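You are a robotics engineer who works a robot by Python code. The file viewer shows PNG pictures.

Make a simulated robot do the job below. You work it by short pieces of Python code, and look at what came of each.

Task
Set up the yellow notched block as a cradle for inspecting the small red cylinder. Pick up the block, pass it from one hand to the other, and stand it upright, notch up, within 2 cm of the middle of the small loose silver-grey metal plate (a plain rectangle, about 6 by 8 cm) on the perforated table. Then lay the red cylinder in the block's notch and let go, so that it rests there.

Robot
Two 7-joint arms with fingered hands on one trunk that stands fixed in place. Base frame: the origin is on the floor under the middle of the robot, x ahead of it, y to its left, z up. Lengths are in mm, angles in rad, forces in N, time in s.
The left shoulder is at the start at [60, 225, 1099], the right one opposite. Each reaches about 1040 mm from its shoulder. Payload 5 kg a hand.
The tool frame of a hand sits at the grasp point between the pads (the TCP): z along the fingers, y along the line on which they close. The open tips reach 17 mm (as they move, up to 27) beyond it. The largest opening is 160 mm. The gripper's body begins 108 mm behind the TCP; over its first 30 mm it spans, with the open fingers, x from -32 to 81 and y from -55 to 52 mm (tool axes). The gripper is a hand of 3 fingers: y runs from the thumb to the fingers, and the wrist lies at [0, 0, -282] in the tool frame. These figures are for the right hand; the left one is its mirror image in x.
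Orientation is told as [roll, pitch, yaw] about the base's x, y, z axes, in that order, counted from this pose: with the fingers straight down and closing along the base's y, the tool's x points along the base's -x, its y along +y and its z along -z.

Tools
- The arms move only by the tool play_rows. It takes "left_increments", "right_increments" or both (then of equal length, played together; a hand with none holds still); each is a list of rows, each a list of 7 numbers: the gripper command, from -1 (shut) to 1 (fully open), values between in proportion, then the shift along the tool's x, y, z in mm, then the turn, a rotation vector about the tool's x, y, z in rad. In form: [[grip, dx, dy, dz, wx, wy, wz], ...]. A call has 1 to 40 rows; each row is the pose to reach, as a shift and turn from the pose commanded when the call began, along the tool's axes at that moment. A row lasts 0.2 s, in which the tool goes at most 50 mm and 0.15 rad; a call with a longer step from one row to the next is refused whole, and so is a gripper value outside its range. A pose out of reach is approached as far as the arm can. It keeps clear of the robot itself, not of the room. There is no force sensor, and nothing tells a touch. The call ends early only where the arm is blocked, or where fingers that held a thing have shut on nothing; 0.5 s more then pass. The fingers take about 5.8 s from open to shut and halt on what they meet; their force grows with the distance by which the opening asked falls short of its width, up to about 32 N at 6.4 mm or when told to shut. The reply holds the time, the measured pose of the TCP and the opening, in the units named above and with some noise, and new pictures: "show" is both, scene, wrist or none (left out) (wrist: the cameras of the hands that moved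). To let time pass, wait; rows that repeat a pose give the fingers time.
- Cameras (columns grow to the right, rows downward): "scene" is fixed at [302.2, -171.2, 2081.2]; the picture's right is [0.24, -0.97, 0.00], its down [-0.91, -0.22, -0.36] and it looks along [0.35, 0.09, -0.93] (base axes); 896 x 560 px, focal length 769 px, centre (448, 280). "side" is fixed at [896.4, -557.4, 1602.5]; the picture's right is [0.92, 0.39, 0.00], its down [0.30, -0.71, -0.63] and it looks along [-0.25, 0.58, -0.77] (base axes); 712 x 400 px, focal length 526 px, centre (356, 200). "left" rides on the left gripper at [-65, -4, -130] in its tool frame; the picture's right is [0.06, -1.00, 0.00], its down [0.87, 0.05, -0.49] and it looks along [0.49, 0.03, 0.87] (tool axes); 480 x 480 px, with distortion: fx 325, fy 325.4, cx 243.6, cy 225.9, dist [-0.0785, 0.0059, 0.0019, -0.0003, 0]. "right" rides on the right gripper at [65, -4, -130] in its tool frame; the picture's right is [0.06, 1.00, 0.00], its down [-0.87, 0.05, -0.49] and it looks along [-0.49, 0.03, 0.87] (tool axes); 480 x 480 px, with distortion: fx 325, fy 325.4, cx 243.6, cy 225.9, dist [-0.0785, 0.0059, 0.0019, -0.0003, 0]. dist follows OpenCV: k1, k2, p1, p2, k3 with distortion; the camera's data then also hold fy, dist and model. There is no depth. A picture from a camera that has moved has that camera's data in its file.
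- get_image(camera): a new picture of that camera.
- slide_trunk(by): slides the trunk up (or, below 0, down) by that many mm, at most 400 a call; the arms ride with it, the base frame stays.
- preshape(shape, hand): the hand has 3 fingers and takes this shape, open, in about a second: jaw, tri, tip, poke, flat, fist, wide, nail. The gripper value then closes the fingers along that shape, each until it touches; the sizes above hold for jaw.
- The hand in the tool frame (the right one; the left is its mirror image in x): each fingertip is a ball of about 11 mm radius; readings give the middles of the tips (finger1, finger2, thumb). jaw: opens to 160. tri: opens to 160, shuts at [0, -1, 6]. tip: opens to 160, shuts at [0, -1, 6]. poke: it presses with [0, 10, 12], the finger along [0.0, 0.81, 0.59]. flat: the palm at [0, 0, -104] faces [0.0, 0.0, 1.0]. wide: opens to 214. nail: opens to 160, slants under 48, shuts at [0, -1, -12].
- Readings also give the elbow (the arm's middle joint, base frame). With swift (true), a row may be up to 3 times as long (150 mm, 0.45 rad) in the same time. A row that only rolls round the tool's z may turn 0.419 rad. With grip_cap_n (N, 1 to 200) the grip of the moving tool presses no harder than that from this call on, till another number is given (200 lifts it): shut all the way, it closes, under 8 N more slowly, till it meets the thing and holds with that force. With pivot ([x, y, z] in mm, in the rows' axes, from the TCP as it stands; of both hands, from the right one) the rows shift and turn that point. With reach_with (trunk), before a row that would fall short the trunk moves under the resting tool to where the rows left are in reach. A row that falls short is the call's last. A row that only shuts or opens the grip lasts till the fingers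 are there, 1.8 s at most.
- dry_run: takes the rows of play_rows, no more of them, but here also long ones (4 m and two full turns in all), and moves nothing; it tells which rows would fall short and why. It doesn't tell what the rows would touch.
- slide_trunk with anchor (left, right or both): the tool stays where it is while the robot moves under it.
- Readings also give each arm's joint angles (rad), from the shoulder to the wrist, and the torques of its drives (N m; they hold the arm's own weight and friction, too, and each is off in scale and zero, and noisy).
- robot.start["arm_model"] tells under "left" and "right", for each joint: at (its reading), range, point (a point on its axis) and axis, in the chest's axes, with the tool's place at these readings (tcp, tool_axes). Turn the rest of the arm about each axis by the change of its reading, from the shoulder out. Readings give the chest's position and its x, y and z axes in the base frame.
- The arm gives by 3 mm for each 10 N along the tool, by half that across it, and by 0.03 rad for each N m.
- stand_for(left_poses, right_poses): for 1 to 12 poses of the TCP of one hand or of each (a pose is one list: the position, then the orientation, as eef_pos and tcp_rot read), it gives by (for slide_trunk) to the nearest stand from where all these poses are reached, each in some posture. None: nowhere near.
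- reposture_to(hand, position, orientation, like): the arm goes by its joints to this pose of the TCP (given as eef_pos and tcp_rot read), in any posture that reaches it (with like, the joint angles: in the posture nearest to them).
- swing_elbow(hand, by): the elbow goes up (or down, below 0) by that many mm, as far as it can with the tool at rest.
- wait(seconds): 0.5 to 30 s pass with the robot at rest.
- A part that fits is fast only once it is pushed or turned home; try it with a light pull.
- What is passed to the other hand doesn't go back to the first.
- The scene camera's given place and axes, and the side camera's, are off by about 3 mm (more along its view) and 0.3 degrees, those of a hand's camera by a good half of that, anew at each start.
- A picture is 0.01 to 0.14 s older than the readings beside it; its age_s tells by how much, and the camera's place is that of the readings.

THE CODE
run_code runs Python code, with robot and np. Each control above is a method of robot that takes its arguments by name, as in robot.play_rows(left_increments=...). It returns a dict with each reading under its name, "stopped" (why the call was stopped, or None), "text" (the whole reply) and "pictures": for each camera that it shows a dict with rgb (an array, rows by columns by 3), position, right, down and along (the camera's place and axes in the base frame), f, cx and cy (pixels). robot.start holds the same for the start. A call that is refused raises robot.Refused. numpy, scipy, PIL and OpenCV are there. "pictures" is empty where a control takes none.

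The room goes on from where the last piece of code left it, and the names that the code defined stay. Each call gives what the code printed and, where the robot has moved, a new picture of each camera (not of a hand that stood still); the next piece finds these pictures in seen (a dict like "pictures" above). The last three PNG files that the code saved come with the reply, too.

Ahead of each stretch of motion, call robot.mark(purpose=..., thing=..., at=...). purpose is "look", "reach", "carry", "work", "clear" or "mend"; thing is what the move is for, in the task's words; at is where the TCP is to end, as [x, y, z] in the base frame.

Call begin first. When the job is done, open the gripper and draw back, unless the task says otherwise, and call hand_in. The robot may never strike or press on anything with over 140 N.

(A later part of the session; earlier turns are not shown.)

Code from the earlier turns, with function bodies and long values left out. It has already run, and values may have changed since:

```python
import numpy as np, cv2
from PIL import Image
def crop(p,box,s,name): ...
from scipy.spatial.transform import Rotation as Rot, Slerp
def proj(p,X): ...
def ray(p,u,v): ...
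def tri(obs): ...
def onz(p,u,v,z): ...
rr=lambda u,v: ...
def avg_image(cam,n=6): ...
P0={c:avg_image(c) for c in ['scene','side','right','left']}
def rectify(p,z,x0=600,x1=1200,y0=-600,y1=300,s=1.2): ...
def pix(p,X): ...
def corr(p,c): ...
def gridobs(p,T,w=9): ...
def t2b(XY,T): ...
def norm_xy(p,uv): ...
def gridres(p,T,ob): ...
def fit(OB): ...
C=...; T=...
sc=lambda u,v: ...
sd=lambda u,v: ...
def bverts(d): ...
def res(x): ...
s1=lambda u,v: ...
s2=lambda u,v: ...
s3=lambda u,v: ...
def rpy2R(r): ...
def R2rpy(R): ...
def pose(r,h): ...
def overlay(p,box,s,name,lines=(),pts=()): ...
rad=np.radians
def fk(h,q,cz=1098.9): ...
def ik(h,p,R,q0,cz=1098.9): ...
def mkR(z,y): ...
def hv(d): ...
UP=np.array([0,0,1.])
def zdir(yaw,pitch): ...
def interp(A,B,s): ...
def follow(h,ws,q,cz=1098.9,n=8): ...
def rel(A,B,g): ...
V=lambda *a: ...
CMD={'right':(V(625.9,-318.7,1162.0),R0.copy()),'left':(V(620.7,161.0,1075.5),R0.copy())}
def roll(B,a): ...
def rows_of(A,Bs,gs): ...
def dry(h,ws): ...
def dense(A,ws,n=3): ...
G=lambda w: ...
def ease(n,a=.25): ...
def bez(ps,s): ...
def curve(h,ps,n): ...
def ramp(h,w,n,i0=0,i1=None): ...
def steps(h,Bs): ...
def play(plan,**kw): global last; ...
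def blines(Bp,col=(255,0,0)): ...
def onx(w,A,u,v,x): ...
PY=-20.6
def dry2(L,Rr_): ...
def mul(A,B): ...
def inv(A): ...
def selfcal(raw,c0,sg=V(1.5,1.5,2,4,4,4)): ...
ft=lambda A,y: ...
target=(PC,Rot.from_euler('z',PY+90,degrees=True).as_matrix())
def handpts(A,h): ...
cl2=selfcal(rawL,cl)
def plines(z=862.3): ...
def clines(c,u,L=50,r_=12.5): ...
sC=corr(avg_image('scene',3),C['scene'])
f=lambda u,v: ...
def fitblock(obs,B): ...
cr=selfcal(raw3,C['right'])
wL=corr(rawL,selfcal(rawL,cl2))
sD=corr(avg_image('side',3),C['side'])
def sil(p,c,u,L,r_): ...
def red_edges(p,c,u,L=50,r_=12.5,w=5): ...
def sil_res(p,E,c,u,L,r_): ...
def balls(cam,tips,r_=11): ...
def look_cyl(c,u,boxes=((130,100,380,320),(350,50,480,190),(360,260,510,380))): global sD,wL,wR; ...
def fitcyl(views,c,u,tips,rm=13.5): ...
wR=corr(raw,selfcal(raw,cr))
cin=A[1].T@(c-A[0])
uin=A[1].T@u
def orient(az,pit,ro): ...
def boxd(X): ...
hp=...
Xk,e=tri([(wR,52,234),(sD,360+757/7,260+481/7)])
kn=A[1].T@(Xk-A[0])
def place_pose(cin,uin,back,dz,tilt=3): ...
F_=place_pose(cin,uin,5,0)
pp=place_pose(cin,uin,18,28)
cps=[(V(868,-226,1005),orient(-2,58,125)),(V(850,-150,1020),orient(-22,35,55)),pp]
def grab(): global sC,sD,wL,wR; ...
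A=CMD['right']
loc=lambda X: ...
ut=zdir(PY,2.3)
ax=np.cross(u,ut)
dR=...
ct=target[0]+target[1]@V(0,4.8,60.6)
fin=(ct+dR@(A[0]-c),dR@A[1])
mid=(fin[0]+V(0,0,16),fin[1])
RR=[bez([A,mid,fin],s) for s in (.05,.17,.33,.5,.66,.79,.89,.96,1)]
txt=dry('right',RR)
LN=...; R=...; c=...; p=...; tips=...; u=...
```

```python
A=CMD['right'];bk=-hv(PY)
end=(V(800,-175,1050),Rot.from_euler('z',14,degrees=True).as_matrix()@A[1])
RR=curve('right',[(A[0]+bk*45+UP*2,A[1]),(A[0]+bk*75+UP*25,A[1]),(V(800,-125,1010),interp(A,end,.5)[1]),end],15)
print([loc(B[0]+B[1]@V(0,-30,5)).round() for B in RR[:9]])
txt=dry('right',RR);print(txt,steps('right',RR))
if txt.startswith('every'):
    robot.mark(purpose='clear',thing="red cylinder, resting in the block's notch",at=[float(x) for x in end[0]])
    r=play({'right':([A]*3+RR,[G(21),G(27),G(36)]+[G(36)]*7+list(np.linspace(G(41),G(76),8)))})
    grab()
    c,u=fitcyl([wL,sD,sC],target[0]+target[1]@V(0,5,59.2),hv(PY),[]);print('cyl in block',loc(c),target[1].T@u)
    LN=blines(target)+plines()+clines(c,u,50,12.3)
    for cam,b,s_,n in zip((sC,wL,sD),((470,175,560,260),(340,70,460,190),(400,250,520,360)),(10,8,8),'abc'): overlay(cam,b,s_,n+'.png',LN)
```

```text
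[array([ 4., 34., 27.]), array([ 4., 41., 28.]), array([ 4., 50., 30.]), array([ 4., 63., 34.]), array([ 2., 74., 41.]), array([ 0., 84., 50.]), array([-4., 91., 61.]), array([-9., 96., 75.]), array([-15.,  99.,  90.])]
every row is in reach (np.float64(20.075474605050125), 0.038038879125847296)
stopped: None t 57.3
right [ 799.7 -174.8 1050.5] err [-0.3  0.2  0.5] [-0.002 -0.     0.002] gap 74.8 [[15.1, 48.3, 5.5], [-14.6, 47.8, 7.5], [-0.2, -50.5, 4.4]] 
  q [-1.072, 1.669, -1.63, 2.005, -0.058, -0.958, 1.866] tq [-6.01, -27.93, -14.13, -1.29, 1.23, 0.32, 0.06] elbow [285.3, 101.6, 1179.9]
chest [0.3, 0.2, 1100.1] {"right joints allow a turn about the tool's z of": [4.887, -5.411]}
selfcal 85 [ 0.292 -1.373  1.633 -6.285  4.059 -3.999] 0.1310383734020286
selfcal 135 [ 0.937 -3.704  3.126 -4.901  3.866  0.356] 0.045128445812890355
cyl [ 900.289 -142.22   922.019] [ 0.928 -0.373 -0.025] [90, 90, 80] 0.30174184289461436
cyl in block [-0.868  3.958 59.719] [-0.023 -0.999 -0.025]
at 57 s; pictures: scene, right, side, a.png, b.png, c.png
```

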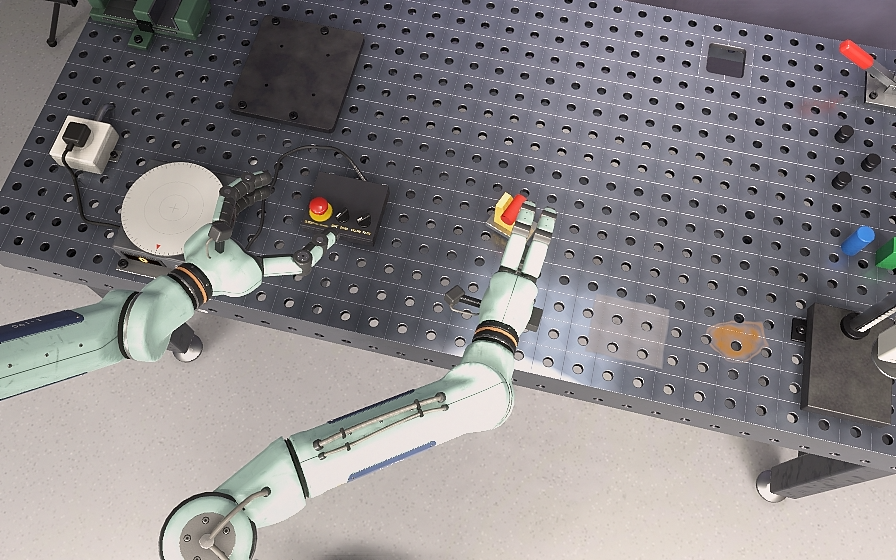

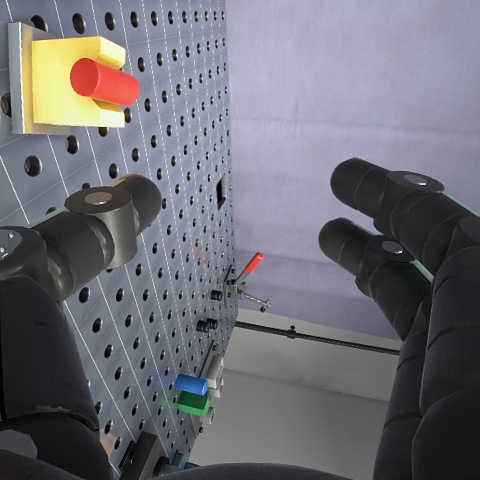

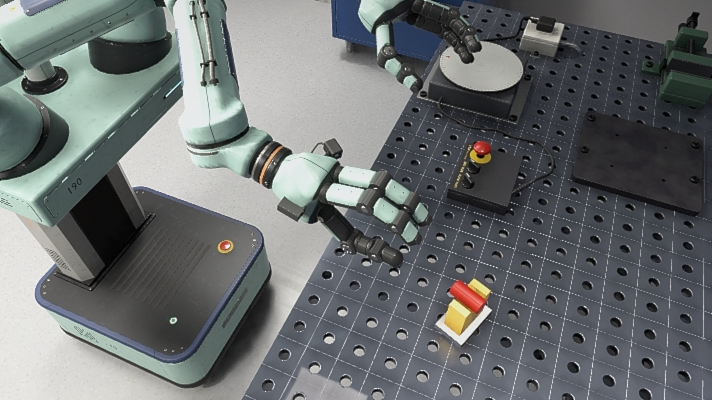

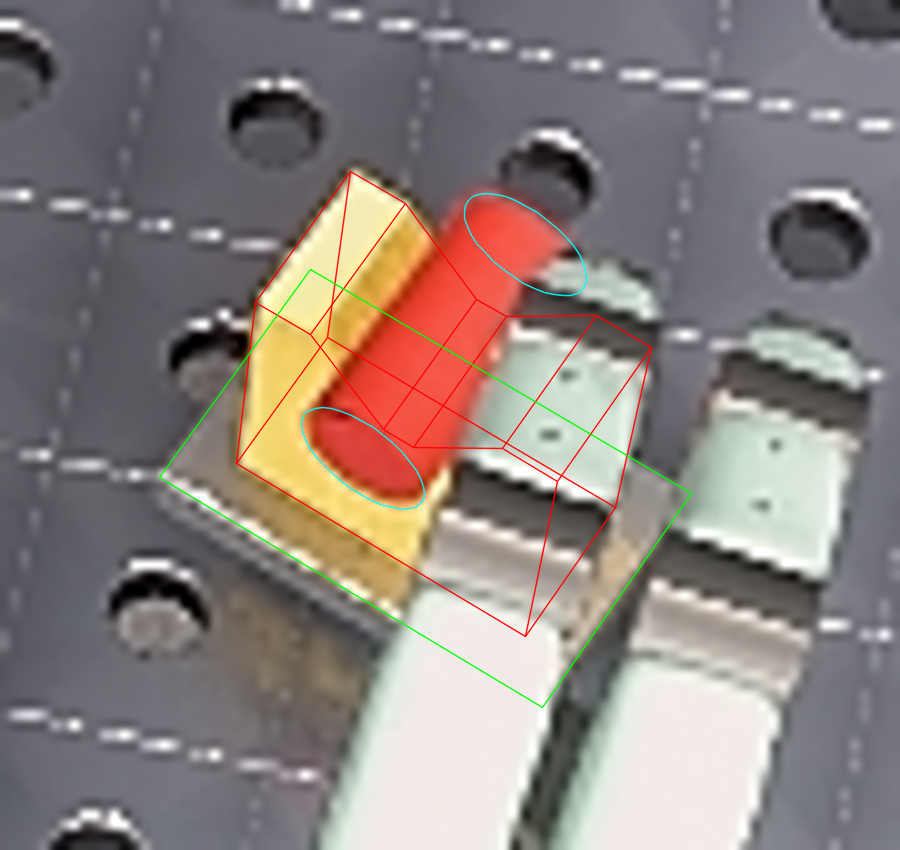

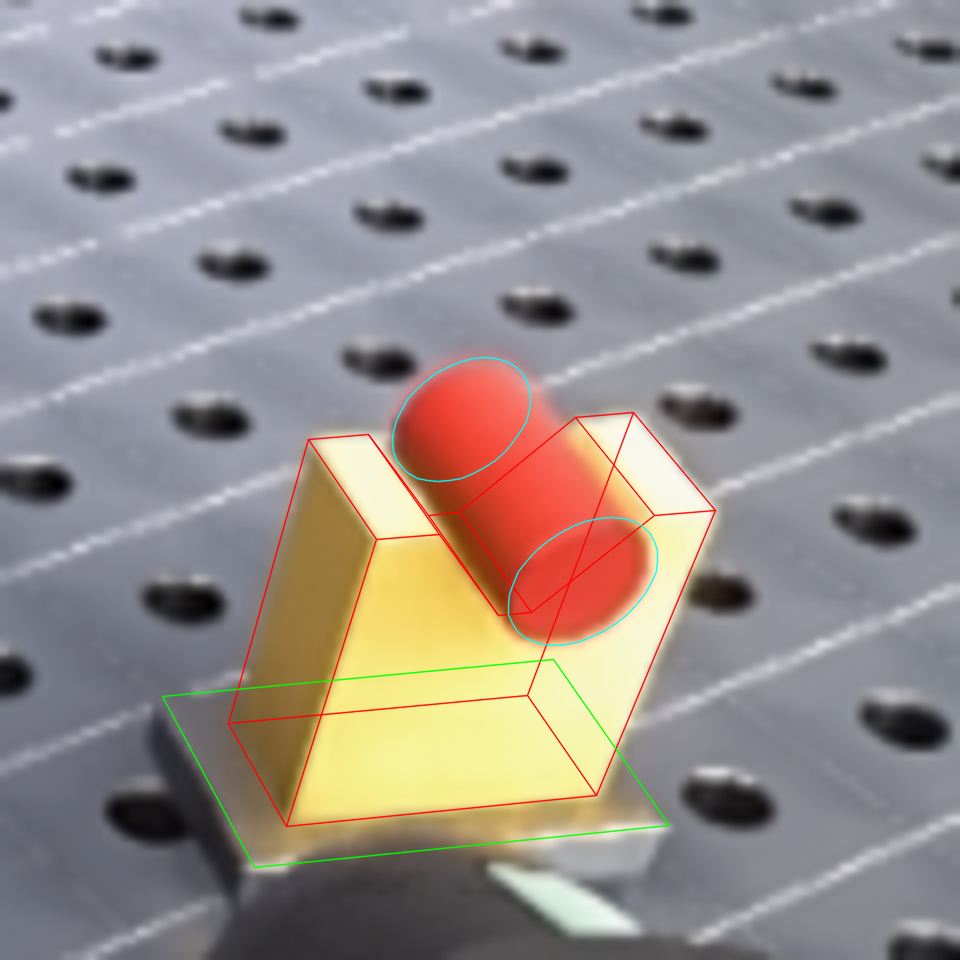

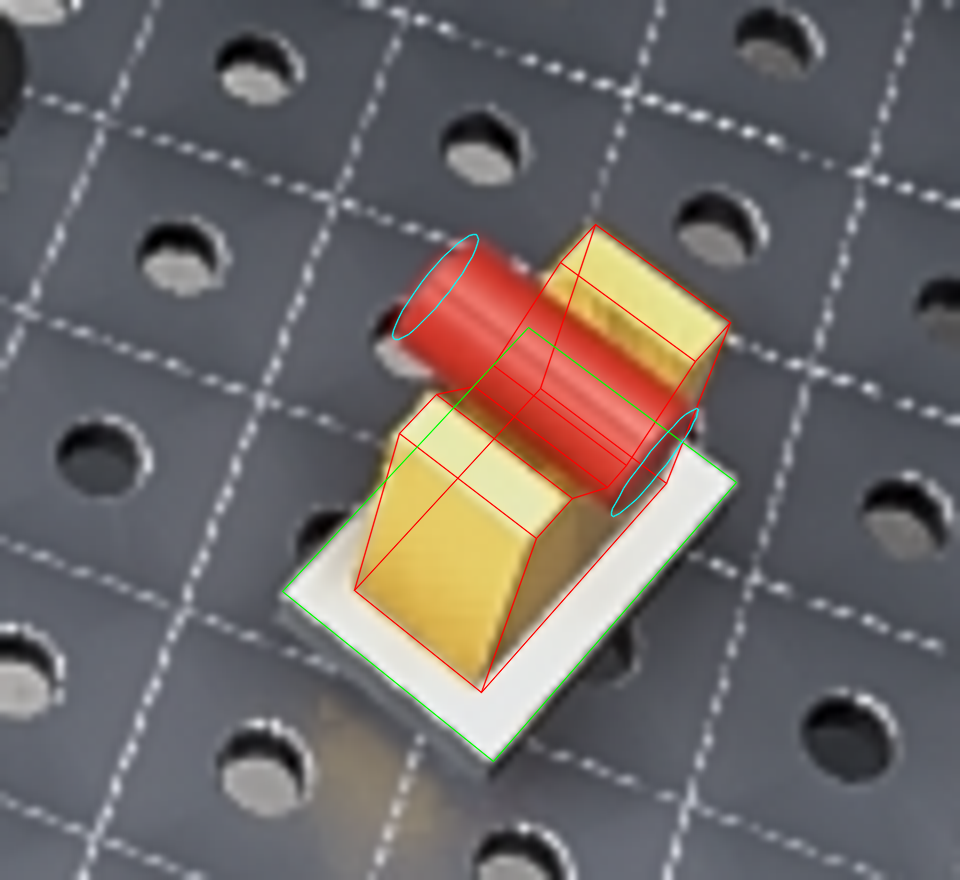

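```python
for cam,n in(('scene','a'),('side','b')):
    im=avg_image(cam,3)['rgb'].astype(float);d=np.abs(im-P0[cam]['rgb']).max(2)
    o=im*.6;o[d>45]=im[d>45]*.5+V(127,0,127);Image.fromarray(o.astype(np.uint8)).save(n+'.png')
crop(avg_image('right',3),(0,0,160,160),6,'c.png');Image.open('c.png').rotate(90).save('c.png')
```

```text
at 57 s; pictures: a.png, b.png, c.png
```

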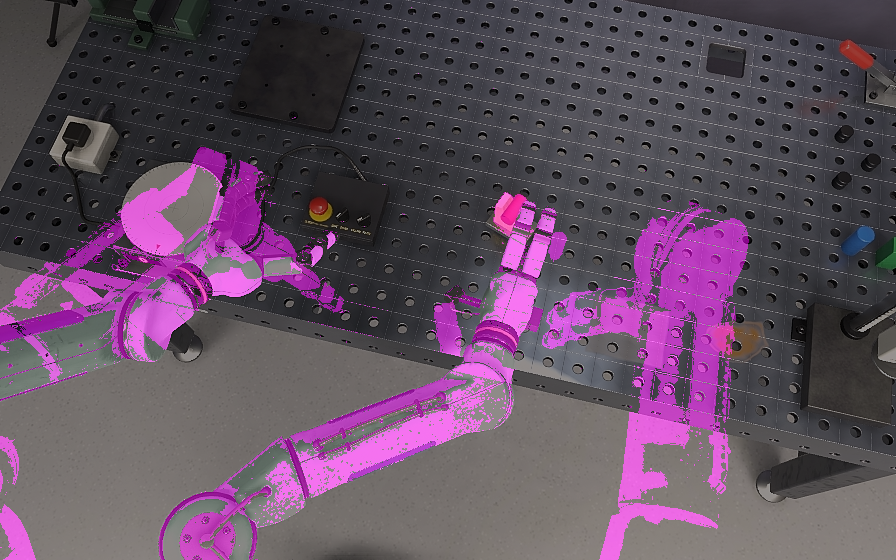

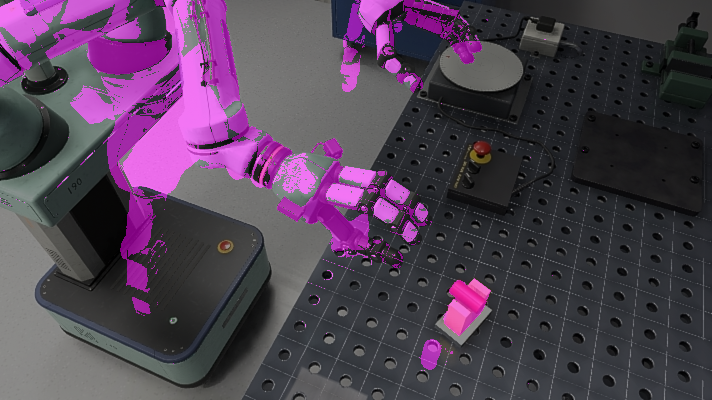

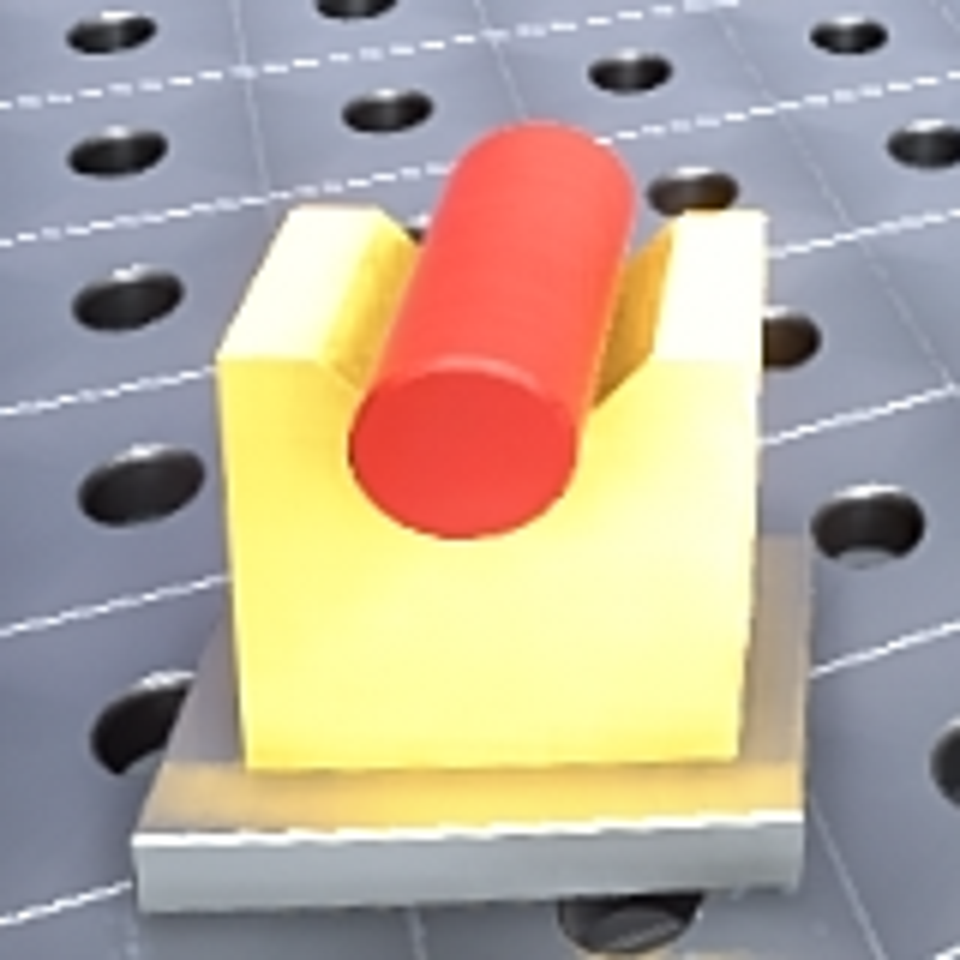

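Request:
hand_in()

```text
Handed in.
```

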